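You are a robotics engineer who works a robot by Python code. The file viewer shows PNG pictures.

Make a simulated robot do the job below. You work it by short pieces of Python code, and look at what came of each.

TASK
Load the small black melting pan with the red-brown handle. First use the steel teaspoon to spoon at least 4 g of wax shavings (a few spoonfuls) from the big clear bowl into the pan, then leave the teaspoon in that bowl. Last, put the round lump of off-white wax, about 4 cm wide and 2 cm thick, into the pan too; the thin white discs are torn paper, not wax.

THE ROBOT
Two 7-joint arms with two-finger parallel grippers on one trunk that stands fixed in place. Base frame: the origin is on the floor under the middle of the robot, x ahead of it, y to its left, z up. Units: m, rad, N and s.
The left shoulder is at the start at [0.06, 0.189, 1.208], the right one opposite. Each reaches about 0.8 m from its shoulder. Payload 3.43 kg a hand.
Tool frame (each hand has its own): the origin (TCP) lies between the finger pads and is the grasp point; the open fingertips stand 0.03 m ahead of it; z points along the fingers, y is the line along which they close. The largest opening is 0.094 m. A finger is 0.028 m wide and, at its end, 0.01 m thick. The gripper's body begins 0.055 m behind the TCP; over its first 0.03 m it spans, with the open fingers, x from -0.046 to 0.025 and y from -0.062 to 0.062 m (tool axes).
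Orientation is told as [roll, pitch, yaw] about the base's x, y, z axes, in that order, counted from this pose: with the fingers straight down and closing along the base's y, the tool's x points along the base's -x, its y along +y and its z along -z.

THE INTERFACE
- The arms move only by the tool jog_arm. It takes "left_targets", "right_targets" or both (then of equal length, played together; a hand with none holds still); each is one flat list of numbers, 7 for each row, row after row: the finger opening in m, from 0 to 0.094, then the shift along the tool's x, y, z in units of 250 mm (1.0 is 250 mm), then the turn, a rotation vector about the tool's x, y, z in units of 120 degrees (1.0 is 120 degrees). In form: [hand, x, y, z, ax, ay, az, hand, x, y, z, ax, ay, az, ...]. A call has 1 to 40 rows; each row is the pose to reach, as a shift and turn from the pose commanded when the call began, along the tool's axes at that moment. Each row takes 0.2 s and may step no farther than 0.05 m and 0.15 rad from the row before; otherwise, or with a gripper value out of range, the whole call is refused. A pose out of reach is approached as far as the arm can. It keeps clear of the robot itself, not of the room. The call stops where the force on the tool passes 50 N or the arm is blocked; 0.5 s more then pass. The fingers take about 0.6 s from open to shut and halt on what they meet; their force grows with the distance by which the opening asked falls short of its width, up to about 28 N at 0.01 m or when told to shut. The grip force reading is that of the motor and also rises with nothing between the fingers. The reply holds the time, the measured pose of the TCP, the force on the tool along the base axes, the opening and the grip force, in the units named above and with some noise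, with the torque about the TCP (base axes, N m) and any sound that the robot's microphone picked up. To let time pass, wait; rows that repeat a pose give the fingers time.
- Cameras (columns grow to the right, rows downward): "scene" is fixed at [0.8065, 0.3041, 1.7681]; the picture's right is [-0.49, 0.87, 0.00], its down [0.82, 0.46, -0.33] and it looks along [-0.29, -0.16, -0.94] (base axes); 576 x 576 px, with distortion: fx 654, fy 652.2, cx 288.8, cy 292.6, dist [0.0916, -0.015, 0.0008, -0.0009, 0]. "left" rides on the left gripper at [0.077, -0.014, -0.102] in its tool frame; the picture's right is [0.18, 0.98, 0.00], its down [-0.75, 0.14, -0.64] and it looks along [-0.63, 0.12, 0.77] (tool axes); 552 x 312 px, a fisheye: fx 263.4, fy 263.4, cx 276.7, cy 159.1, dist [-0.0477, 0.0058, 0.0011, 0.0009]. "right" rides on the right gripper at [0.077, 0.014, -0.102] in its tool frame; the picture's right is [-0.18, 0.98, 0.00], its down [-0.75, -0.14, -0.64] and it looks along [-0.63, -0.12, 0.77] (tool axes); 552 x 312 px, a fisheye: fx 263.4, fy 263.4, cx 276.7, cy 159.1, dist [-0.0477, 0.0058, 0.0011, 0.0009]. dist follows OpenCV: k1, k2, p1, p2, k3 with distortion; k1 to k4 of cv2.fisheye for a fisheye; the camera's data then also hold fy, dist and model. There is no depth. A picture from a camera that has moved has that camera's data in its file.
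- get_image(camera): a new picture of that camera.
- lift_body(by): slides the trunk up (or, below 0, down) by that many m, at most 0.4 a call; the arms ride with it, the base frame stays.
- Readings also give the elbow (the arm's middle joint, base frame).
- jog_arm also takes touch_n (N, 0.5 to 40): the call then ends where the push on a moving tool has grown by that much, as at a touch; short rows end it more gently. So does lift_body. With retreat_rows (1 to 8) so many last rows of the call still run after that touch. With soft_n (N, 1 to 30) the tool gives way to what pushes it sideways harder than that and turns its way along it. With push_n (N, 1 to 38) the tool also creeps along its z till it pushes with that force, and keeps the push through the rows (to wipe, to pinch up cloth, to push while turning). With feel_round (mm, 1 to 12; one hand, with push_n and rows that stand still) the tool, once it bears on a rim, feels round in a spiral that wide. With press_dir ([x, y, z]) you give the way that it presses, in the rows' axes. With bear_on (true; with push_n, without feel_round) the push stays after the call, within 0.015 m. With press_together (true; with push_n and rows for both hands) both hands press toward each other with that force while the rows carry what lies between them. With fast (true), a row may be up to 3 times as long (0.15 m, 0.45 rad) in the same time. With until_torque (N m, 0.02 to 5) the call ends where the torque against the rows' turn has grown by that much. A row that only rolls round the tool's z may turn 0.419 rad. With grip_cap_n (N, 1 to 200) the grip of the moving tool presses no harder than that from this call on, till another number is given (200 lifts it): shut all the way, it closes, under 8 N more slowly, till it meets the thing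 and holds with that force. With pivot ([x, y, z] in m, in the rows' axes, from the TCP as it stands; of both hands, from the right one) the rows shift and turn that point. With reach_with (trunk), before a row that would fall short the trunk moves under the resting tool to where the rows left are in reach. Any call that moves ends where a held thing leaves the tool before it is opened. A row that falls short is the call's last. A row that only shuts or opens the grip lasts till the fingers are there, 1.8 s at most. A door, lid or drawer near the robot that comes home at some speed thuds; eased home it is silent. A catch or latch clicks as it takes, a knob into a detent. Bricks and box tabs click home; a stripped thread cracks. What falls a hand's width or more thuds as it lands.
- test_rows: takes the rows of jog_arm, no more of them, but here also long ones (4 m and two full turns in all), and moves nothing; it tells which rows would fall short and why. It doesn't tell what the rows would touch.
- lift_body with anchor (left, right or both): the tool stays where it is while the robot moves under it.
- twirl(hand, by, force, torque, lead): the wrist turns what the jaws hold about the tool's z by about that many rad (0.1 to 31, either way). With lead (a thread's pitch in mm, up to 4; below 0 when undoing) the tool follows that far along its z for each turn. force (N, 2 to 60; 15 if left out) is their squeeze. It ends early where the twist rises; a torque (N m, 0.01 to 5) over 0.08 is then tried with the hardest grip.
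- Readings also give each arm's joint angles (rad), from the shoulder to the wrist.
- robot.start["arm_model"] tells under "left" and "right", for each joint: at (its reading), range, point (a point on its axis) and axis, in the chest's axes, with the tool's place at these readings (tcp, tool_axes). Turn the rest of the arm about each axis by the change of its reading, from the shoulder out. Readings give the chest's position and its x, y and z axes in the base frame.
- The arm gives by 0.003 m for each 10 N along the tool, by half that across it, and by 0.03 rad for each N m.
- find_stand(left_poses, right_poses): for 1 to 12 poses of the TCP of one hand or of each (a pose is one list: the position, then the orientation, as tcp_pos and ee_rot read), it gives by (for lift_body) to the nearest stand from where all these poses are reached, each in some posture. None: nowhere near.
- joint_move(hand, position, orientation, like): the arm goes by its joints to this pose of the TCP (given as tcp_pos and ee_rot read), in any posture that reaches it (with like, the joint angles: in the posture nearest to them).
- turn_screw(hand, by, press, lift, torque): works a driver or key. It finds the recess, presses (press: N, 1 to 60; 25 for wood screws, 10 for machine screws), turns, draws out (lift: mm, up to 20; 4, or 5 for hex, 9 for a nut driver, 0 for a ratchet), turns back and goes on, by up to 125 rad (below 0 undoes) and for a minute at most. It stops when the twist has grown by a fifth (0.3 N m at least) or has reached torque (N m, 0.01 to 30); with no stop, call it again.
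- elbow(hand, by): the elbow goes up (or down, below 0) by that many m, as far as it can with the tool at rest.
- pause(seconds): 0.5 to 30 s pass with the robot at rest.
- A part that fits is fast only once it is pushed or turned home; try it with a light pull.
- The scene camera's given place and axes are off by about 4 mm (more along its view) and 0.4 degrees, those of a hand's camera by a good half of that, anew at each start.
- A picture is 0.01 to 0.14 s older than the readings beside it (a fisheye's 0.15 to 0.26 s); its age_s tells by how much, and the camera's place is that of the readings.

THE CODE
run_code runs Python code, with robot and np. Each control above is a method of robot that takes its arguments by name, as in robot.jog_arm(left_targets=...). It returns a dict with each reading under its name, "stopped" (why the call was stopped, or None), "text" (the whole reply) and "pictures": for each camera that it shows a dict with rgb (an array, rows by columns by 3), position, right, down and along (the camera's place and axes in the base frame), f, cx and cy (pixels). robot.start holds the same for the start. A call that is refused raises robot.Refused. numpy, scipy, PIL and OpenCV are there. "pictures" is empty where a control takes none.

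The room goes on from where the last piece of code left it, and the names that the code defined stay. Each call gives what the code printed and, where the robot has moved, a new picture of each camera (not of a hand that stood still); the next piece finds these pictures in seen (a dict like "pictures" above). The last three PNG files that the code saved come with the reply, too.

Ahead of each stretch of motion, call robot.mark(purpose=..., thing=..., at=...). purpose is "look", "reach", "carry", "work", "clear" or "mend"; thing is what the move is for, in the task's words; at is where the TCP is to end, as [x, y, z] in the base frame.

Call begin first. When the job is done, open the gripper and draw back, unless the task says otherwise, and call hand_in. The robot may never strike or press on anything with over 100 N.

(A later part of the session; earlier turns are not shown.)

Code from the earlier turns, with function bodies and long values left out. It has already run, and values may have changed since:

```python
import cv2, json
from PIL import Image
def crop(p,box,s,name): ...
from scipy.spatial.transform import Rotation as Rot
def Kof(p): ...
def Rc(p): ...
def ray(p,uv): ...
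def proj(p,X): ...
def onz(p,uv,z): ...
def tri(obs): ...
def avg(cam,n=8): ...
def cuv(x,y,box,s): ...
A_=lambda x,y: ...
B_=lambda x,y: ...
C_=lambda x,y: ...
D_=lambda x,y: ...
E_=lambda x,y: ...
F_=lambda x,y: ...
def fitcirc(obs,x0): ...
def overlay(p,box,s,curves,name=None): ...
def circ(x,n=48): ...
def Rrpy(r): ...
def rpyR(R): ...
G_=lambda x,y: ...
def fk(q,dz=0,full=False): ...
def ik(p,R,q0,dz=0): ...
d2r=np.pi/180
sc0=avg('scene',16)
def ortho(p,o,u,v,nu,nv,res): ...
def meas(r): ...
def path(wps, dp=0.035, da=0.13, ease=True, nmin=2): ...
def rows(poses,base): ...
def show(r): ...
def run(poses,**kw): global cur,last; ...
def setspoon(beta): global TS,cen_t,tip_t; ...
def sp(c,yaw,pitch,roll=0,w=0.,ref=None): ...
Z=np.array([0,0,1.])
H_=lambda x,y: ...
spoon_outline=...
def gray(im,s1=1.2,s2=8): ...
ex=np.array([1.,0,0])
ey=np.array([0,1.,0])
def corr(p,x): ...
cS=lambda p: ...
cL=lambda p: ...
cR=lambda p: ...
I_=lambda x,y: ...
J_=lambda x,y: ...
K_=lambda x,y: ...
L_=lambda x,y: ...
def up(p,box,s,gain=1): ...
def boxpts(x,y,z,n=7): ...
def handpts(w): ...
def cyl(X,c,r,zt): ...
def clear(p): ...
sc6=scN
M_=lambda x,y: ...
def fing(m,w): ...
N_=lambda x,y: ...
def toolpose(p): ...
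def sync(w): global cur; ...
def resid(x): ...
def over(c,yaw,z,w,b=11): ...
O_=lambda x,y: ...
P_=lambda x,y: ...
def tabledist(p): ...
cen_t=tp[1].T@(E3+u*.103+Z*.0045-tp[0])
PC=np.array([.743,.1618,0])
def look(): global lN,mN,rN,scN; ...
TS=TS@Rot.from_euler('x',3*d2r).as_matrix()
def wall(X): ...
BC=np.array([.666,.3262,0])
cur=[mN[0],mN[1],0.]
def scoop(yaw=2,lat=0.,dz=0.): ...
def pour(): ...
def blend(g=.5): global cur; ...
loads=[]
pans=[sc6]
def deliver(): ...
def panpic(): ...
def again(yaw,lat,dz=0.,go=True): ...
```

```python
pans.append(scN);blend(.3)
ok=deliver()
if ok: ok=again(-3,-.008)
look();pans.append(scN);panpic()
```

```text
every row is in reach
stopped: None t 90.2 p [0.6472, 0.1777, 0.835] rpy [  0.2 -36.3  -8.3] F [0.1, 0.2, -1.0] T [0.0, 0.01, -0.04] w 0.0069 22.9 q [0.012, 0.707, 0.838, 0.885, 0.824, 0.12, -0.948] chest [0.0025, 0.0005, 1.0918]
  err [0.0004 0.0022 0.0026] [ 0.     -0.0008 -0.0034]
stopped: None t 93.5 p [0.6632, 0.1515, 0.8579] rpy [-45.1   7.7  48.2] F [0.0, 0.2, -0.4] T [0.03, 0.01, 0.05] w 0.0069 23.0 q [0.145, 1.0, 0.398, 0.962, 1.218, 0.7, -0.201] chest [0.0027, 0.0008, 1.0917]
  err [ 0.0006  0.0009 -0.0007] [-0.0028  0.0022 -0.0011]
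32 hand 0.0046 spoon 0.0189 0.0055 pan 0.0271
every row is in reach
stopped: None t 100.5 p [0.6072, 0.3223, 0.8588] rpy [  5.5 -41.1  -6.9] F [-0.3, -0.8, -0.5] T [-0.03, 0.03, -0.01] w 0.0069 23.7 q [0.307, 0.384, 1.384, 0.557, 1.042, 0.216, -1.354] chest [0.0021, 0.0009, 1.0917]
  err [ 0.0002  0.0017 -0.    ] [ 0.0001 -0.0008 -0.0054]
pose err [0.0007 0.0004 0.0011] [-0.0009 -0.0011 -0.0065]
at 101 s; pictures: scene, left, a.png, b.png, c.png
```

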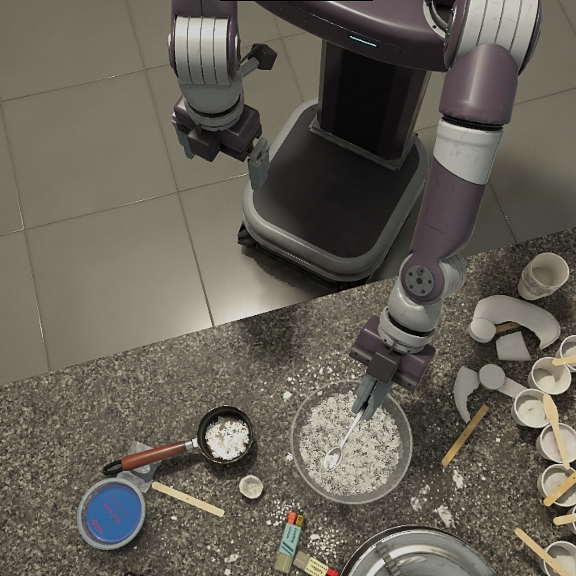

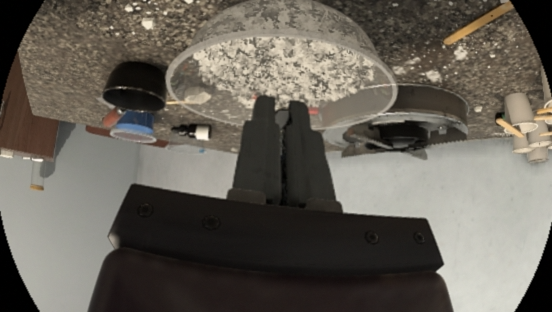

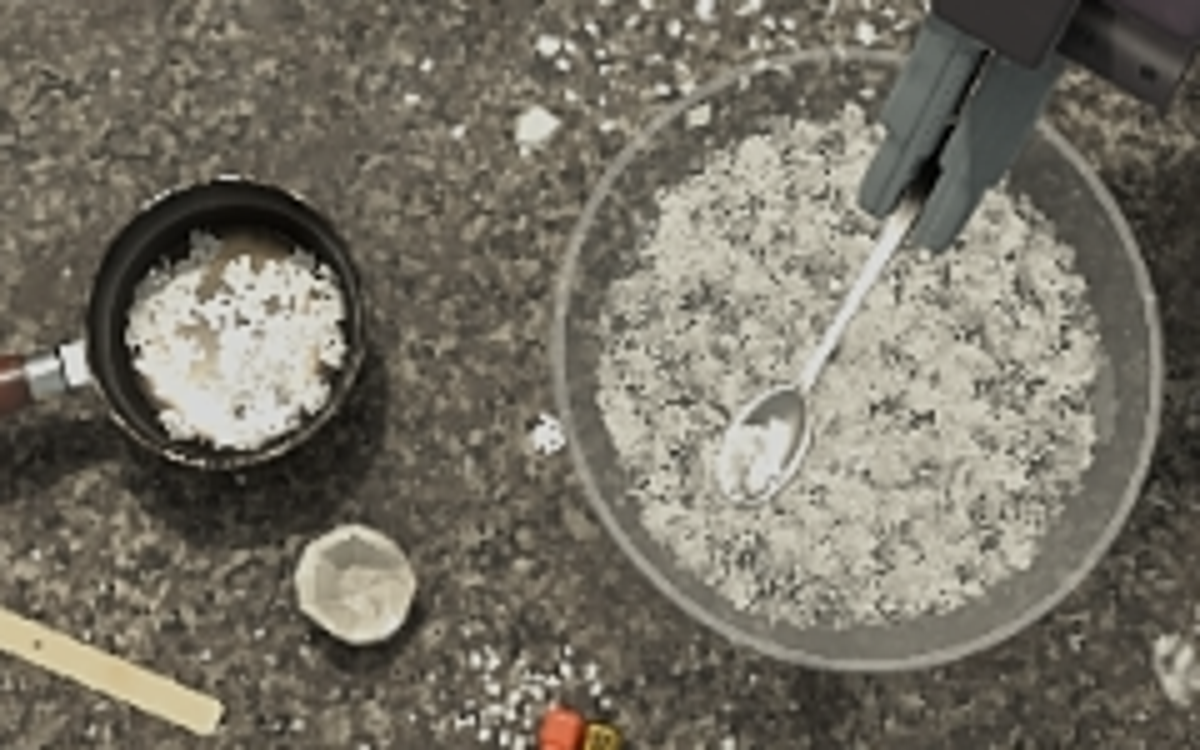

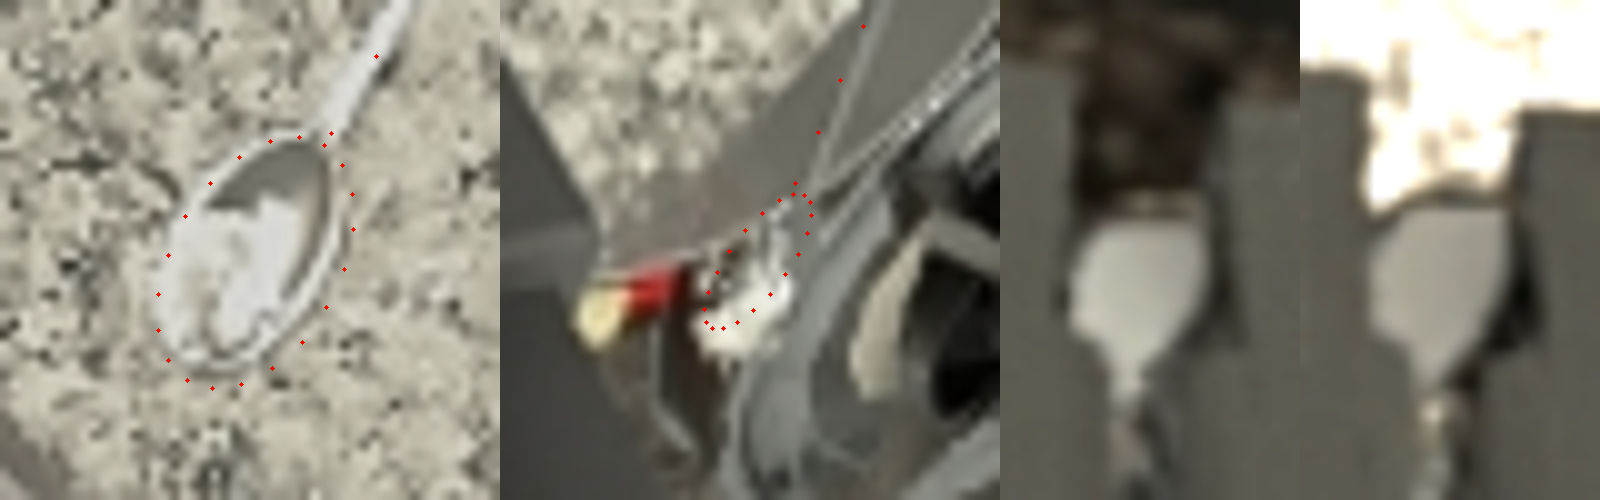

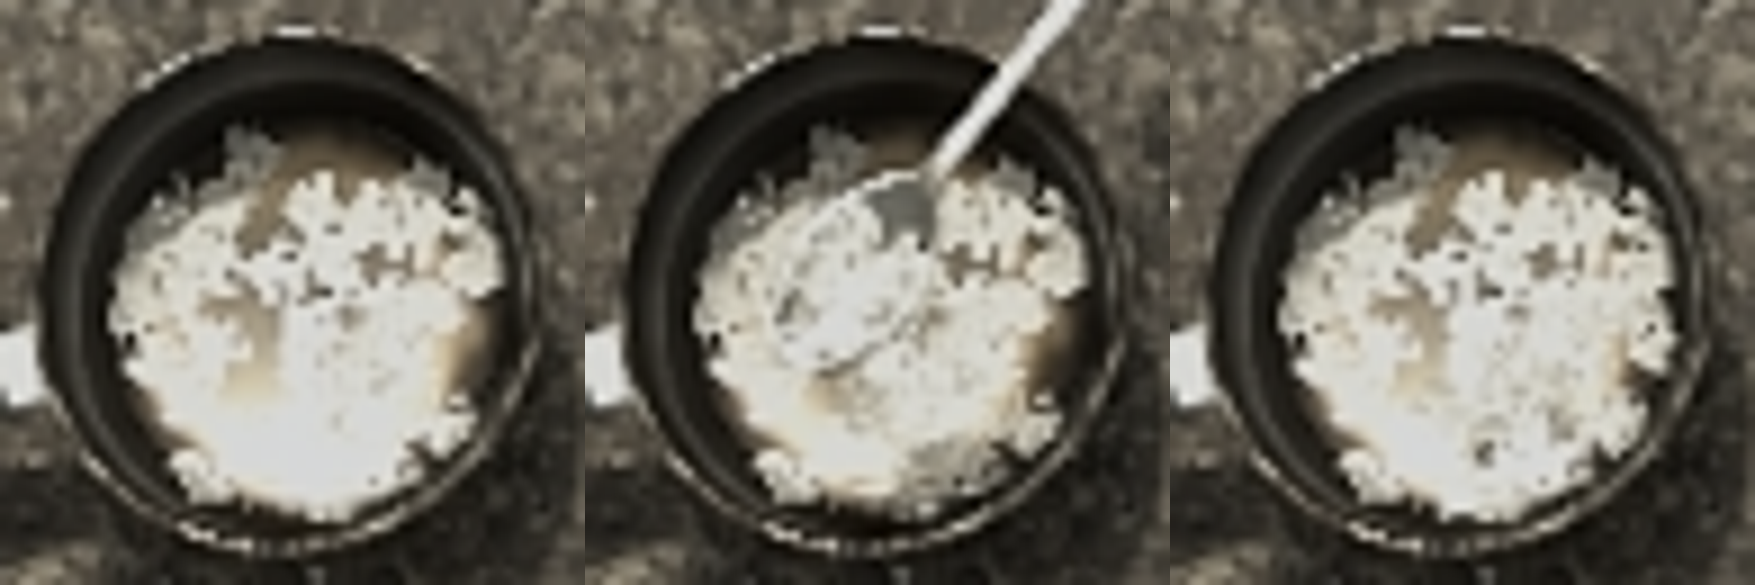

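```python
def pour():
    return [sp([.736,.232,.850],-5,-3),sp(PC+[.001,.016,.828],-8,-2),sp(PC+[-.002,-.003,.811],-8,5,-4),sp(PC+[-.006,-.008,.802],3,23,-32),sp(PC+[-.006,-.008,.798],12,32,-58)]
def deliver():
    global scB,rB,lB
    Wp=pour()
    p1=path([cur]+Wp[:3],dp=.013,da=.09);p2=path(Wp[2:],dp=.018,da=.13)
    t=robot.test_rows(left_targets=rows(p1+p2,cur))['text'];print(t)
    if not t.startswith('every'): return False
    robot.mark(purpose='carry',thing='wax shavings to the melting pan',at=list(map(float,p1[-1][0])))
    r=run(p1)
    if r['stopped']: return False
    loads.append(avg('scene',6));lB=avg('left',6)
    robot.mark(purpose='work',thing='wax shavings into the melting pan',at=list(map(float,p2[-1][0])))
    r=run(p2);return not r['stopped']
scB,rB,lA=scN,rN,lN
ok=deliver();look();pans.append(scN);panpic()
def hmap(pa,pb):
    zs=np.arange(.766,.800,.001);C=[]
    for z in zs:
        oo=[BC[0]-.08,BC[1]-.08,z];a=gray(ortho(pa,oo,ex,ey,160,160,.001),1,5);b=gray(ortho(pb,oo,ex,ey,160,160,.001),1,5)
        f=lambda x:cv2.GaussianBlur(x,(0,0),7);C.append(f(a*b)/np.sqrt(f(a*a)*f(b*b)+1e-6))
    return zs,np.array(C)
zs,C1=hmap(scB,rB);zs,C2=hmap(scN,cL(lA));zs,C3=hmap(scN,cL(lB))
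for C in(C1,C2):
    print('rows y -50..50, cols x -30..60')
    for y in range(30,131,10): print(y-80,' '.join(('%3d'%((zs[C[:,y,x].argmax()]-.75)*1000+.5) if C[:,y,x].max()>.35 else '  .') for x in range(50,141,10)))
```

```text
every row is in reach
stopped: None t 104.1 p [0.646, 0.1738, 0.8323] rpy [ -0.1 -36.3  -7.9] F [0.1, 0.2, -0.3] T [0.02, 0.03, -0.03] w 0.007 23.4 q [0.002, 0.726, 0.778, 0.953, 0.967, 0.101, -1.077] chest [0.0025, 0.0005, 1.0917]
  err [ 0.0012  0.0013 -0.0001] [-0.004  -0.0002  0.0006]
stopped: None t 106.9 p [0.6569, 0.1484, 0.859] rpy [-43.5   3.8  44.3] F [0.6, 0.0, 0.4] T [0.02, 0.04, -0.02] w 0.0069 24.1 q [0.133, 1.031, 0.262, 1.101, 1.216, 0.667, -0.307] chest [0.0026, 0.0007, 1.0917]
  err [0.0001 0.0009 0.0025] [-0.0001 -0.0045  0.002 ]
pose err [0.0017 0.     0.0019] [-0.0017 -0.0055 -0.0009]
rows y -50..50, cols x -30..60
-50   .   .  35  35  35  24   .   .   .   .
-40  35   .  35  34  34   .  31   .   .   .
-30   .   .   .  34  34  32   .   .   .   .
-20   .   .   .  34  34   .   .   .   .   .
-10  36   .   .   .   .   .   .   .   .   .
0  36   .   .   .   .   .   .   .  50  16
10  37   .  43   .   .   .   .  49   .   .
20  35  35  33  21  21   .   .   .   .   .
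30  35  34  17  22   .   .   .  33  33   .
40  34   .   .  31   .   .   .  33  33   .
50  35  23   .   .   .  28   .   .   .   .
rows y -50..50, cols x -30..60
-50  35  34  34  33  35   .   .  21  21   .
-40  34  34  34  34   .   .   .   .   .  40
-30  34  33  35   .   .   .   .  25   .   .
-20   .   .   .   .   .   .   .   .   .   .
-10   .  31   .   .   .   .  26   .   .   .
0  32  32  32   .   .   .   .   .   .   .
10  31  33  33  32   .   .   .   .   .   .
20  31  34  33  33   .   .   .   .   .   .
30  32  33  34  34  34  34   .  32  31   .
40   .  33  34  34  34  34   .   .   .   .
50  34  34  34  34  34  34   .   .   .   .
at 107 s; pictures: scene, left, a.png, b.png, c.png
```

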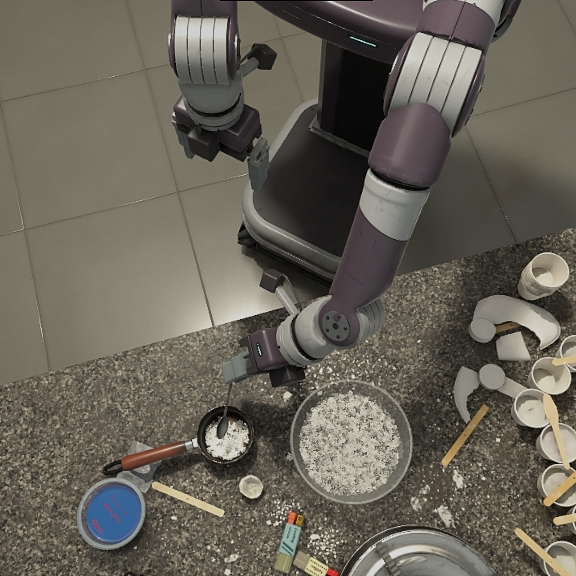

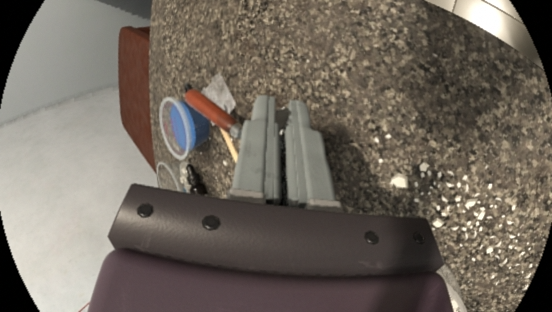

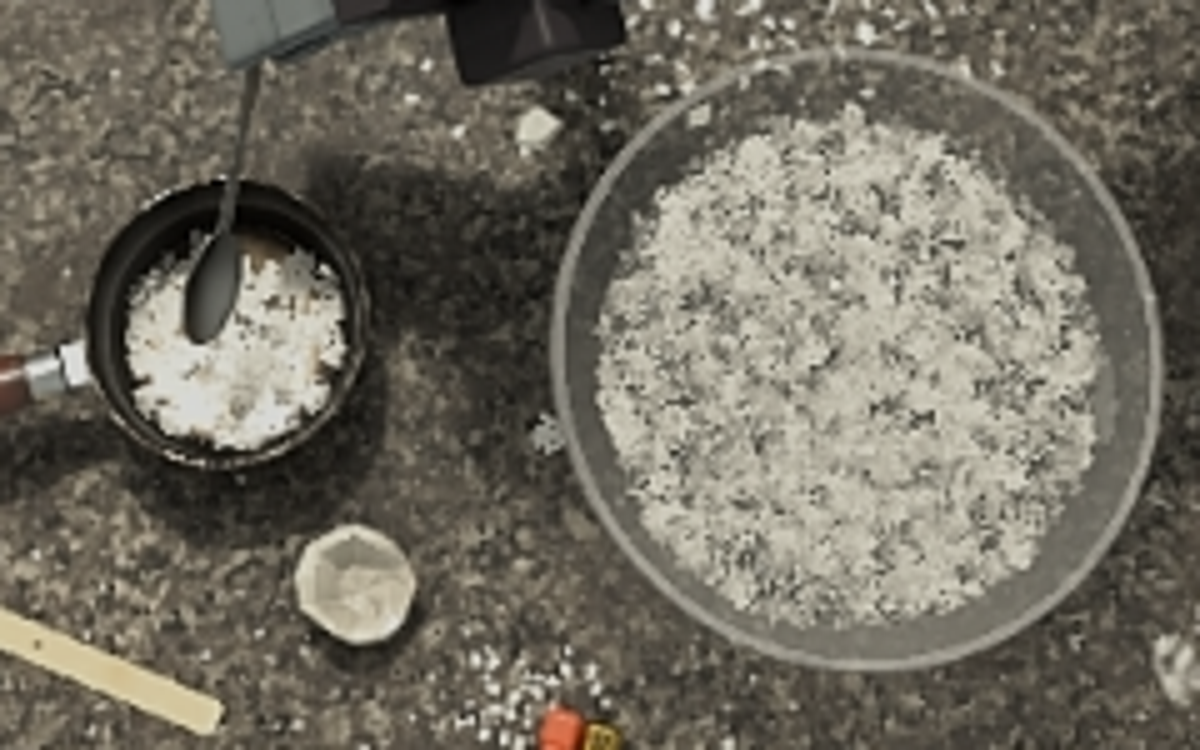

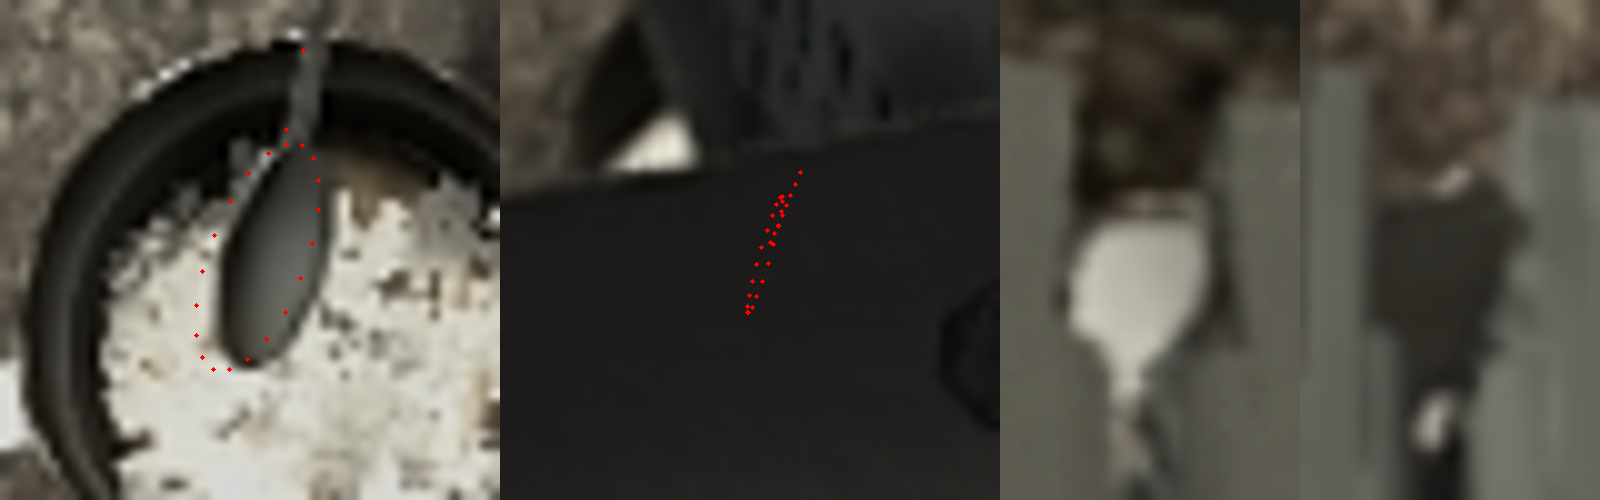

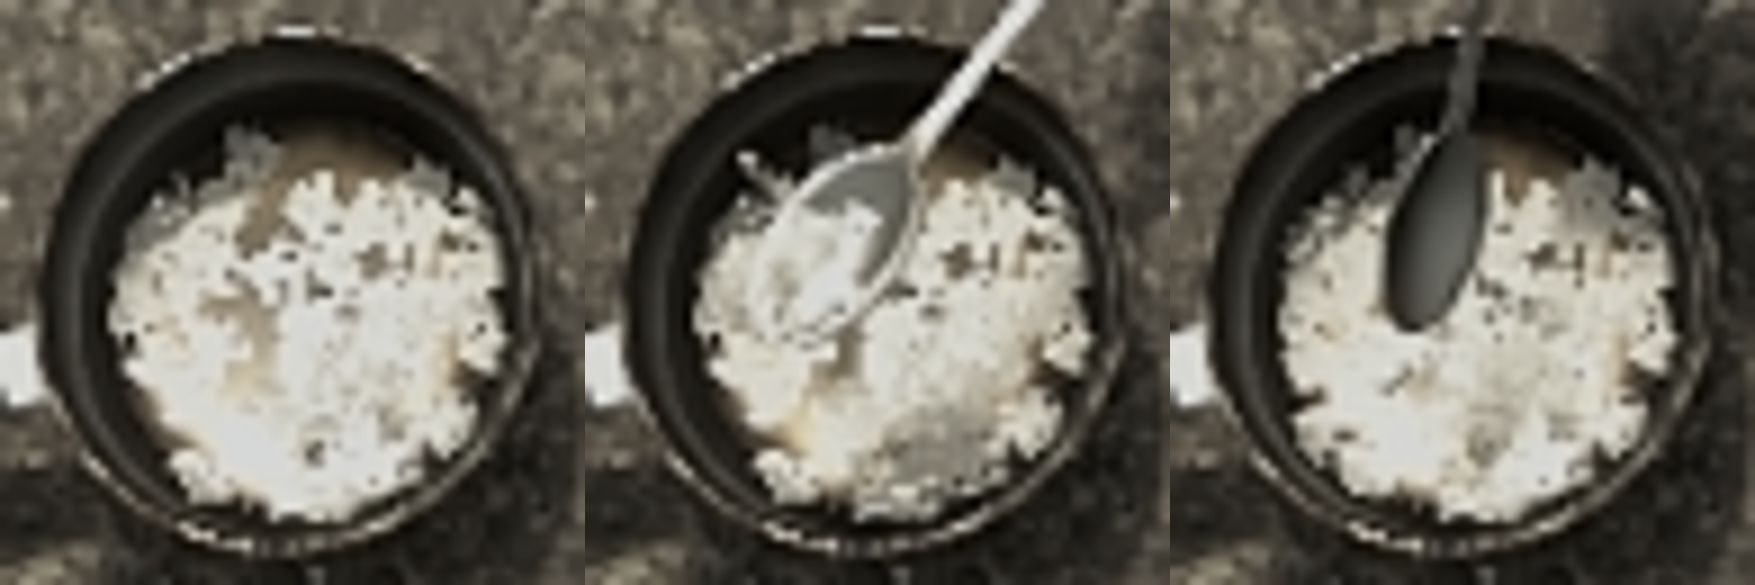

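```python
gc=cen_t-TS[:,0]*.087
def creep(deg):
    global TS,cen_t
    Rr=Rot.from_rotvec(-np.array([0,1,0])*deg*d2r).as_matrix();TS=Rr@TS;cen_t=gc+Rr@(cen_t-gc)
n0=TS[:,2].copy();c0=cen_t.copy();creep(1.5);print((cen_t-c0)@n0)
def scoop(yaw=2,lat=0.,dz=0.):
    u=np.array([np.cos(yaw*d2r),np.sin(yaw*d2r),0]);v=np.cross(Z,u);ye=min(yaw,5)
    W=[(-.010,.798,35,0),(.013,.781+dz,34,0),(.026,.771+dz,28,0),(.033,.771+dz,20,0),(.039,.779+dz*.7,12,0.05),(.043,.792,5,.3),(.042,.815,0,.7),(.040,.848,-2,1)]
    return [sp(BC+u*s+v*lat+Z*z-v*.085*np.sin((yaw-ye)*k*d2r),yaw+(ye-yaw)*k,pt) for s,z,pt,k in W]
blend(.3)
again(21,.011,go=False)
```

```text
0.0022714756927104383
31 hand 0.0048 spoon 0.0184 0.0053 pan 0.0278
every row is in reach
at 107 s; pictures: scene
```

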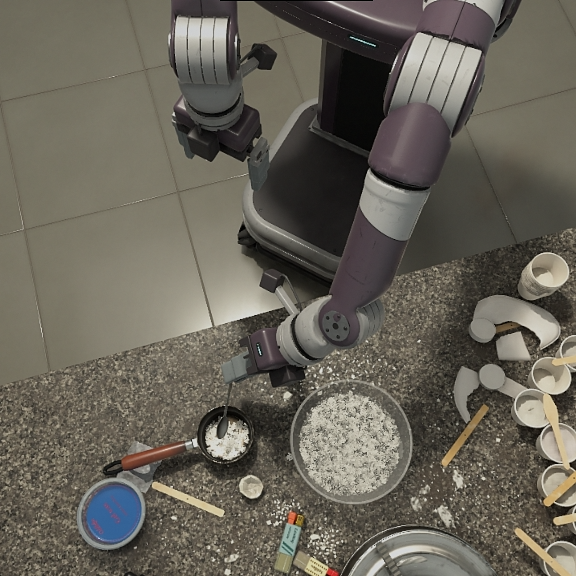

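```python
ok=again(22,.011);look();pans.append(scN)
```

```text
31 hand 0.0049 spoon 0.0183 0.0053 pan 0.0278
every row is in reach
stopped: None t 113.9 p [0.6103, 0.3201, 0.8584] rpy [  5.9 -41.7   1.1] F [-0.3, 0.4, -0.2] T [-0.02, 0.03, -0.06] w 0.0069 23.2 q [0.255, 0.433, 1.194, 0.799, -1.251, -0.056, 1.077] chest [0.0021, 0.0009, 1.0917]
  err [0.0003 0.0011 0.0007] [ 0.005  -0.0019 -0.0013]
pose err [ 0.0007 -0.0004 -0.0001] [ 0.0054 -0.0002  0.0001]
at 114 s; pictures: scene, left, a.png, b.png
```

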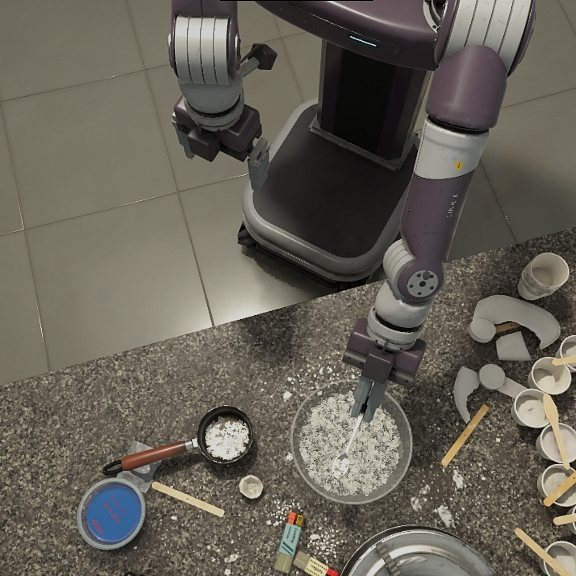

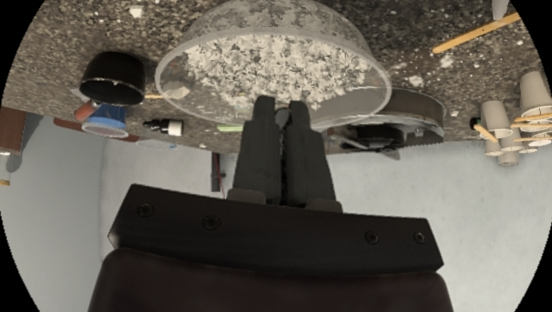

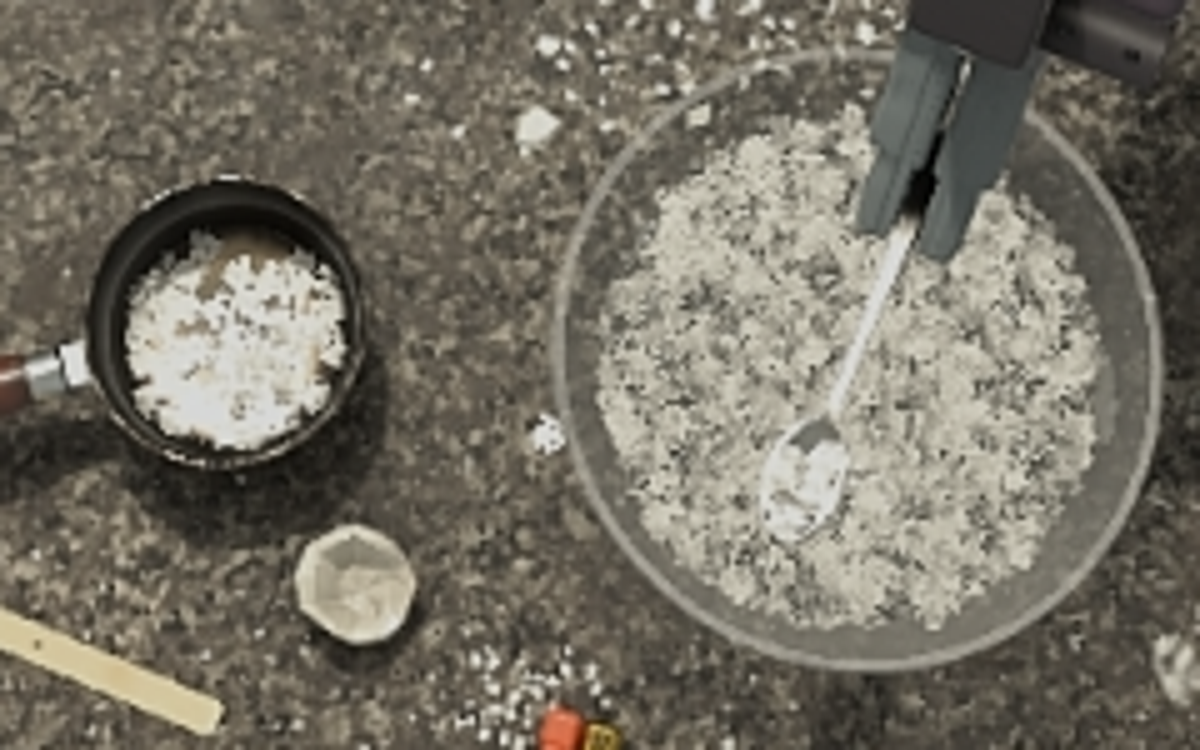

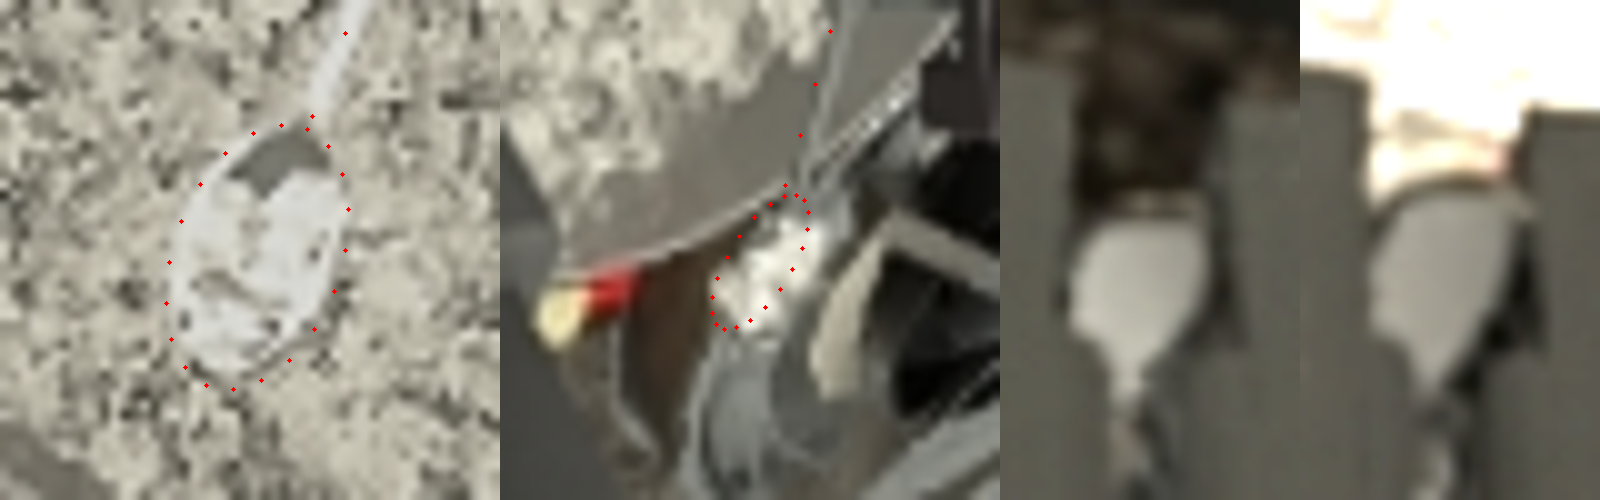

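```python
blend(.3);ok=deliver();look();pans.append(scN);panpic()
again(10,.004,go=False)
```

```text
every row is in reach
stopped: None t 117.6 p [0.6459, 0.1728, 0.8324] rpy [ -0.2 -34.8  -8. ] F [-0.2, 0.0, 0.6] T [-0.02, 0.03, -0.03] w 0.0069 23.5 q [0.002, 0.927, 0.304, 1.325, -1.363, -0.084, 1.246] chest [0.0023, 0.0005, 1.0917]
  err [ 0.0007  0.0003 -0.0003] [-0.005  -0.0013 -0.0009]
stopped: None t 120.5 p [0.6583, 0.1498, 0.8564] rpy [-43.5   4.9  43.1] F [0.5, -0.7, -0.6] T [-0.03, -0.01, -0.02] w 0.0069 23.3 q [0.14, 1.272, -0.208, 1.353, -1.92, -0.691, 2.81] chest [0.0027, 0.0008, 1.0917]
  err [ 0.0011  0.002  -0.0001] [ 0.0016 -0.0028 -0.0021]
pose err [ 0.0018 -0.0002  0.0005] [-0.0012 -0.0029 -0.0012]
31 hand 0.0071 spoon 0.0181 0.006 pan 0.0272
left hand would fall short: row 7, 8, 9, 10, 11, 12, 13, 14, 15, 16, 17, 18, 19, 20, 21, 22, 25 (row 7: joint 5 at its end (1 is at the shoulder); short by 0.008 m and 0.052 rad; another posture of the arm reaches the last pose; with reach_with the robot looks for a place from which the rows are in reach)
at 121 s; pictures: scene, left, a.png, b.png, c.png
```

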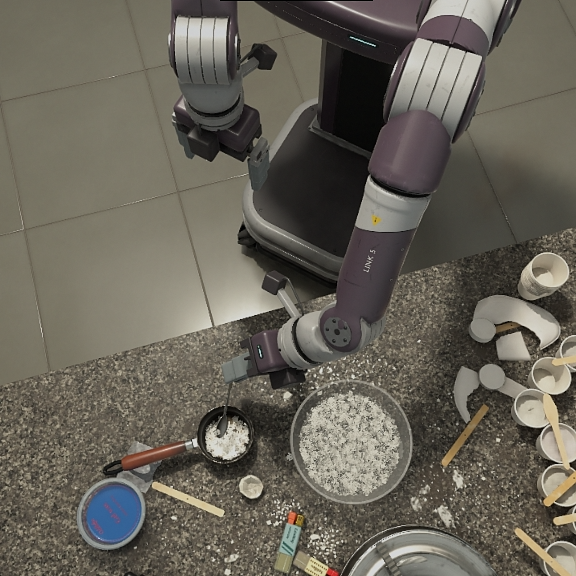

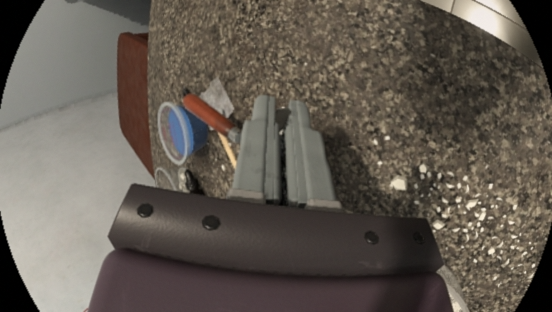

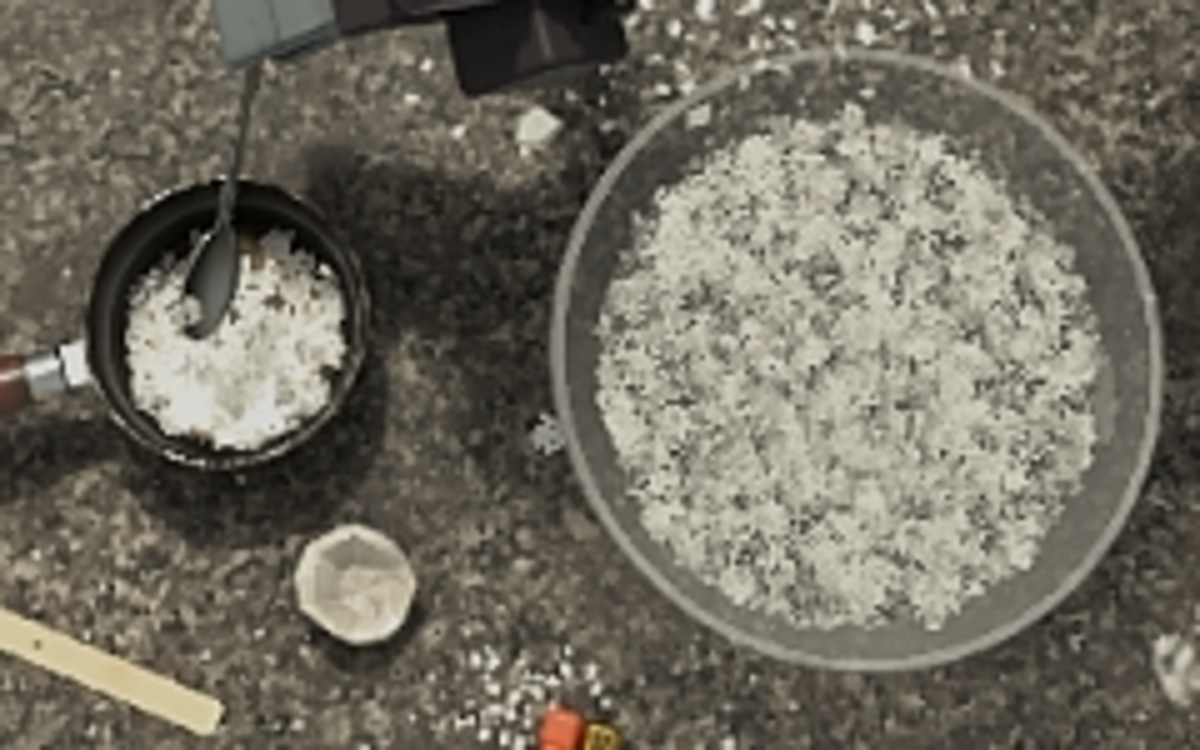

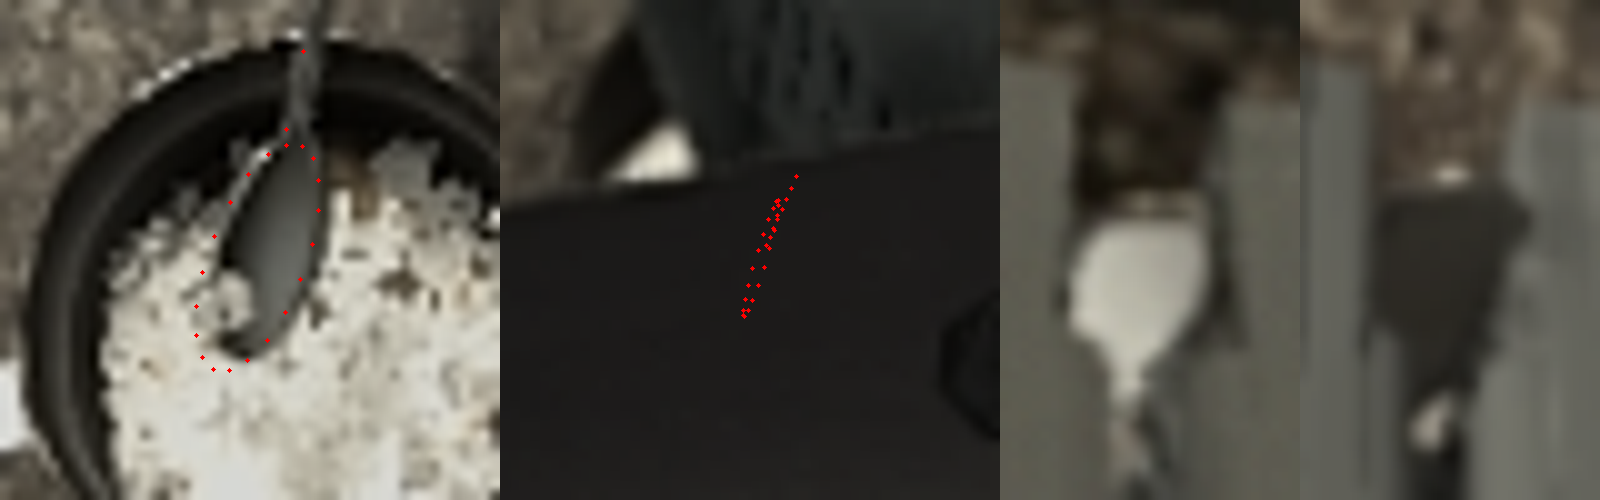

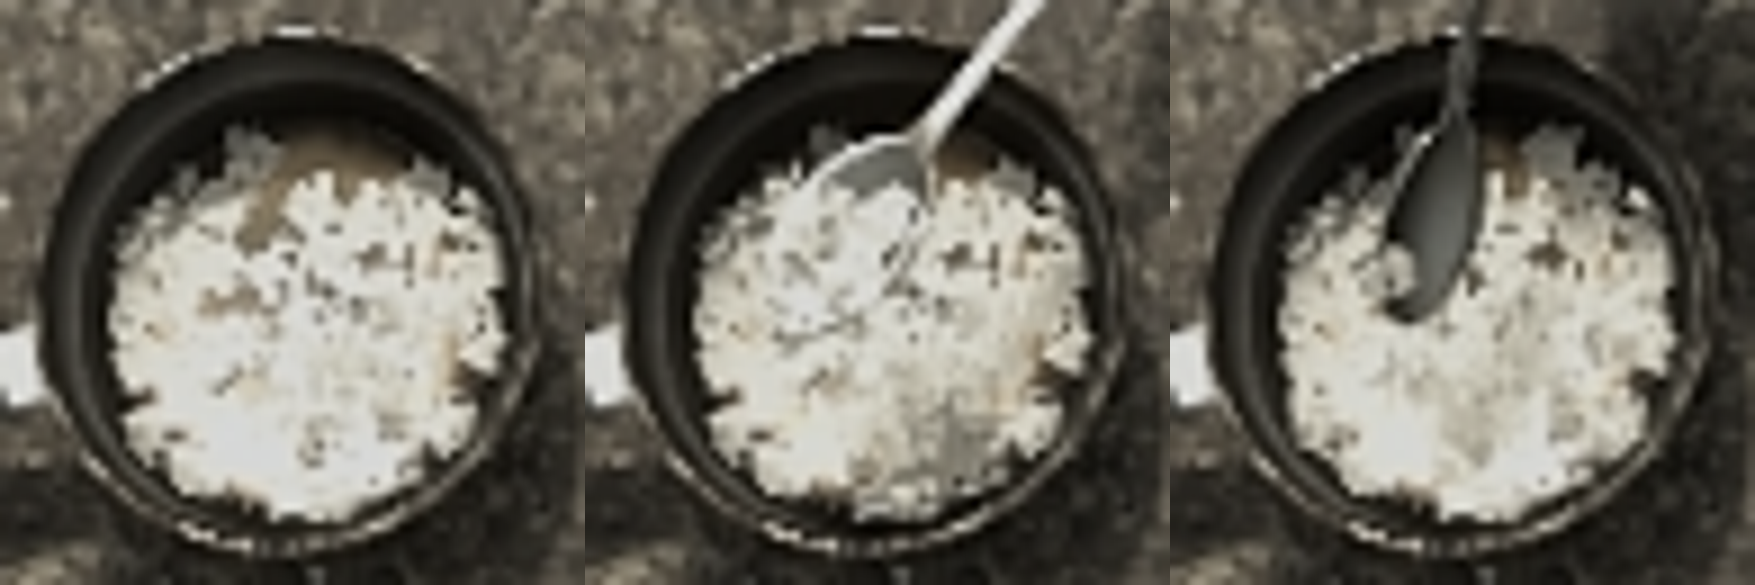

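```python
creep(1.3);TS=TS@Rot.from_euler('x',-3*d2r).as_matrix()
def scoop(yaw=2,lat=0.,dz=0.):
    u=np.array([np.cos(yaw*d2r),np.sin(yaw*d2r),0]);v=np.cross(Z,u);ye=min(yaw,14)
    W=[(-.010,.798,35,0),(.013,.781+dz,34,0),(.026,.771+dz,28,0),(.033,.771+dz,20,0),(.039,.779+dz*.7,12,0.0),(.043,.792,5,.1),(.042,.815,0,.5),(.040,.850,-2,1)]
    return [sp(BC+u*s+v*lat+Z*z-v*.06*np.sin((yaw-ye)*k*d2r),yaw+(ye-yaw)*k,pt) for s,z,pt,k in W]
def back(yaw):
    return [cur,sp(PC+[-.004,0,.815],0,12,-26),sp(PC+[-.004,.02,.838],0,3,-6),sp([.715,.24,.858],yaw*.3+8,8,0),sp([.680,.30,.842],yaw*.8+2,24,0)]
def again(yaw,lat,dz=0.,go=True):
    W=scoop(yaw,lat,dz)
    p1=path(back(yaw)+[W[0]],dp=.028,da=.14,ease=False)
    p2=path(W,dp=.007,da=.055,ease=False);ps=p1+p2
    print(len(ps),'hand',min(wall(p[0]+handpts(.007)@p[1].T) for p in p1).round(4),min(wall(p[0]+handpts(.007)@p[1].T) for p in p2).round(4),'spoon',min(wall(spoon_outline(p)) for p in p1).round(4),min(wall(spoon_outline(p)) for p in p2).round(4),'pan',min(np.hypot(np.hypot(*(spoon_outline(p)[:,:2]-PC[:2]).T)-.041,spoon_outline(p)[:,2]-.789).min() for p in p1).round(4))
    t=robot.test_rows(left_targets=rows(ps,cur))['text'];print(t)
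    if not t.startswith('every') or not go: return False
    robot.mark(purpose='work',thing='wax shavings in the big clear bowl',at=list(map(float,W[-1][0])))
    r=run(ps);return not r['stopped']
blend(.3)
again(40,.008,go=False);again(12,.0,go=False)
```

```text
39 hand 0.0226 0.007 spoon 0.0269 0.0055 pan 0.0239
left hand would fall short: row 18, 19, 20 (row 18: joint 3, 6 at its end (1 is at the shoulder); short by 0.008 m and 0.0 rad; another posture of the arm reaches the last pose; with reach_with the robot looks for a place from which the rows are in reach)
36 hand 0.0226 0.0064 spoon 0.0271 0.0059 pan 0.0239
every row is in reach
at 121 s; pictures: scene
```

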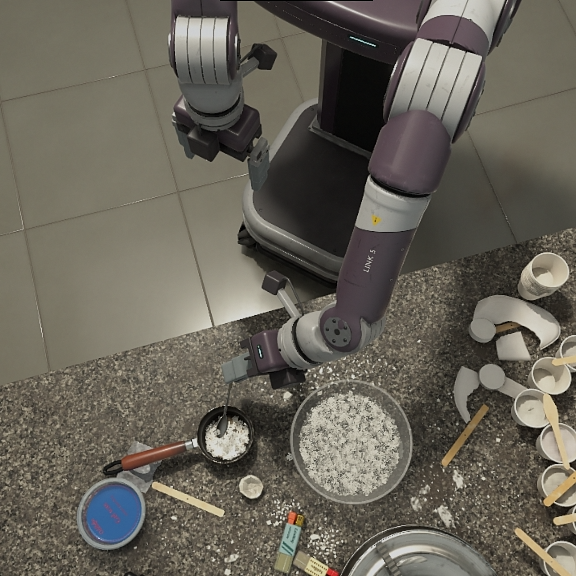

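```python
def scoop(yaw=2,lat=0.,dz=0.):
    u=np.array([np.cos(yaw*d2r),np.sin(yaw*d2r),0]);v=np.cross(Z,u);ye=min(yaw,14);y0=float(np.clip(yaw,0,20))
    W=[(-.010,.798,34,0,1),(.013,.781+dz,33,0,.8),(.026,.771+dz,28,0,.3),(.033,.771+dz,20,0,0),(.039,.779+dz*.7,12,0.0,0),(.043,.792,5,.1,0),(.042,.815,0,.5,0),(.040,.850,-2,1,0)]
    return [sp(BC+u*s+v*lat+Z*z-v*.06*np.sin((yaw-ye)*k*d2r),yaw+(ye-yaw)*k+(y0-yaw)*k0,pt) for s,z,pt,k,k0 in W]
def back(yaw):
    y0=float(np.clip(yaw,8,20))
    return [cur,sp(PC+[-.004,0,.815],0,12,-26),sp(PC+[-.004,.02,.838],0,3,-6),sp([.715,.24,.858],y0*.3+8,8,0),sp([.680,.30,.842],y0*.8+2,24,0)]
ok=again(40,.008)
if ok: look();pans.append(scN)
```

```text
40 hand 0.0214 0.0035 spoon 0.025 0.0056 pan 0.0239
every row is in reach
stopped: None t 129.0 p [0.6124, 0.316, 0.8594] rpy [  9.2 -40.    8.3] F [0.1, -0.1, -0.3] T [0.03, 0.0, 0.01] w 0.0069 23.0 q [0.173, 0.869, 0.201, 1.597, -2.578, 0.269, 2.573] chest [0.0021, 0.0009, 1.0917]
  err [-0.0009  0.0033 -0.0005] [-0.0014  0.      0.0004]
pose err [-0.0009  0.001  -0.0011] [-0.0028  0.0013 -0.0013]
at 129 s; pictures: scene, left, a.png, b.png
```

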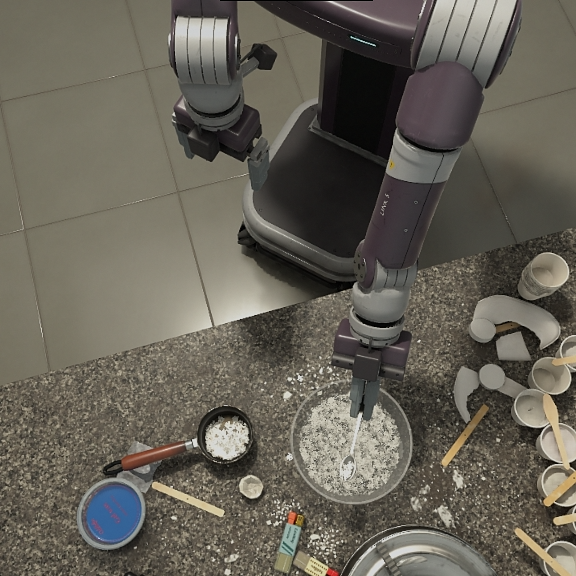

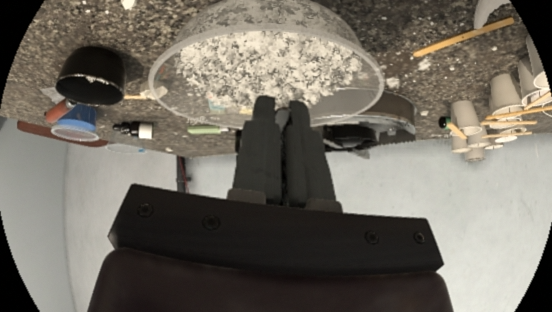

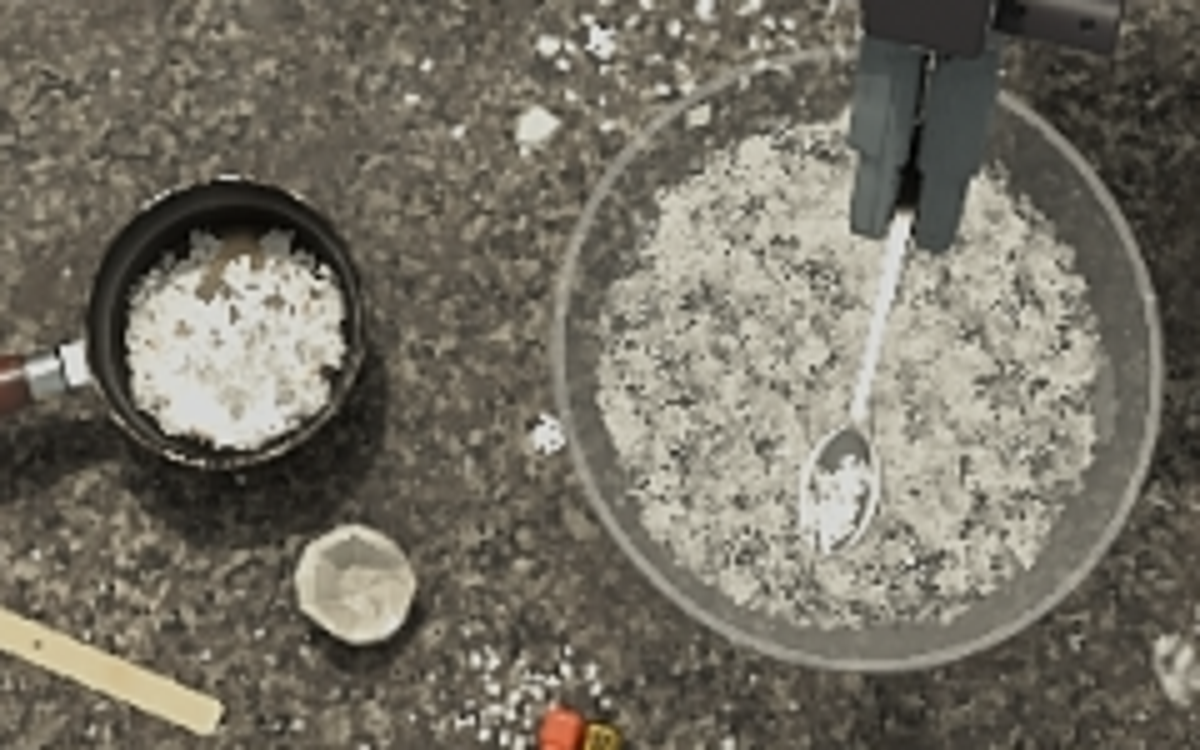

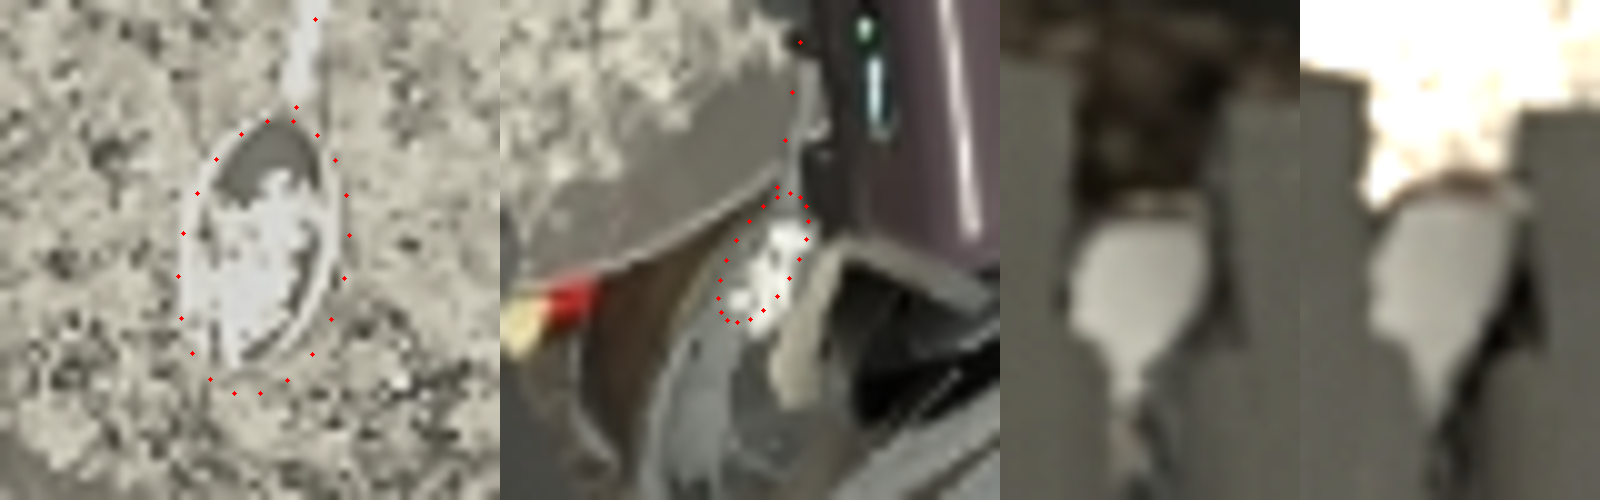

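```python
Image.fromarray(np.vstack([up(sc0,(230,340,440,420),6),up(scN,(230,340,440,420),6)])).save('a.png')
crop(lN,(40,0,400,200),4,'b.png')
def pour():
    return [sp([.736,.232,.853],8,-3),sp(PC+[-.002,.016,.830],3,-2),sp(PC+[-.006,-.003,.813],2,4,0),sp(PC+[-.010,-.006,.804],1,22,-4),sp(PC+[-.009,-.008,.801],4,29,-30),sp(PC+[-.007,-.008,.798],12,32,-58)]
Wp=pour();p1=path([cur]+Wp[:3],dp=.013,da=.09);p2=path(Wp[2:],dp=.018,da=.13)
print(len(p1+p2),np.min([clear(p) for p in p1+p2],0))
print(robot.test_rows(left_targets=rows(p1+p2,cur))['text'])
```

```text
28 [0.0146 0.041  0.0479]
every row is in reach
at 129 s; pictures: scene, a.png, b.png
```

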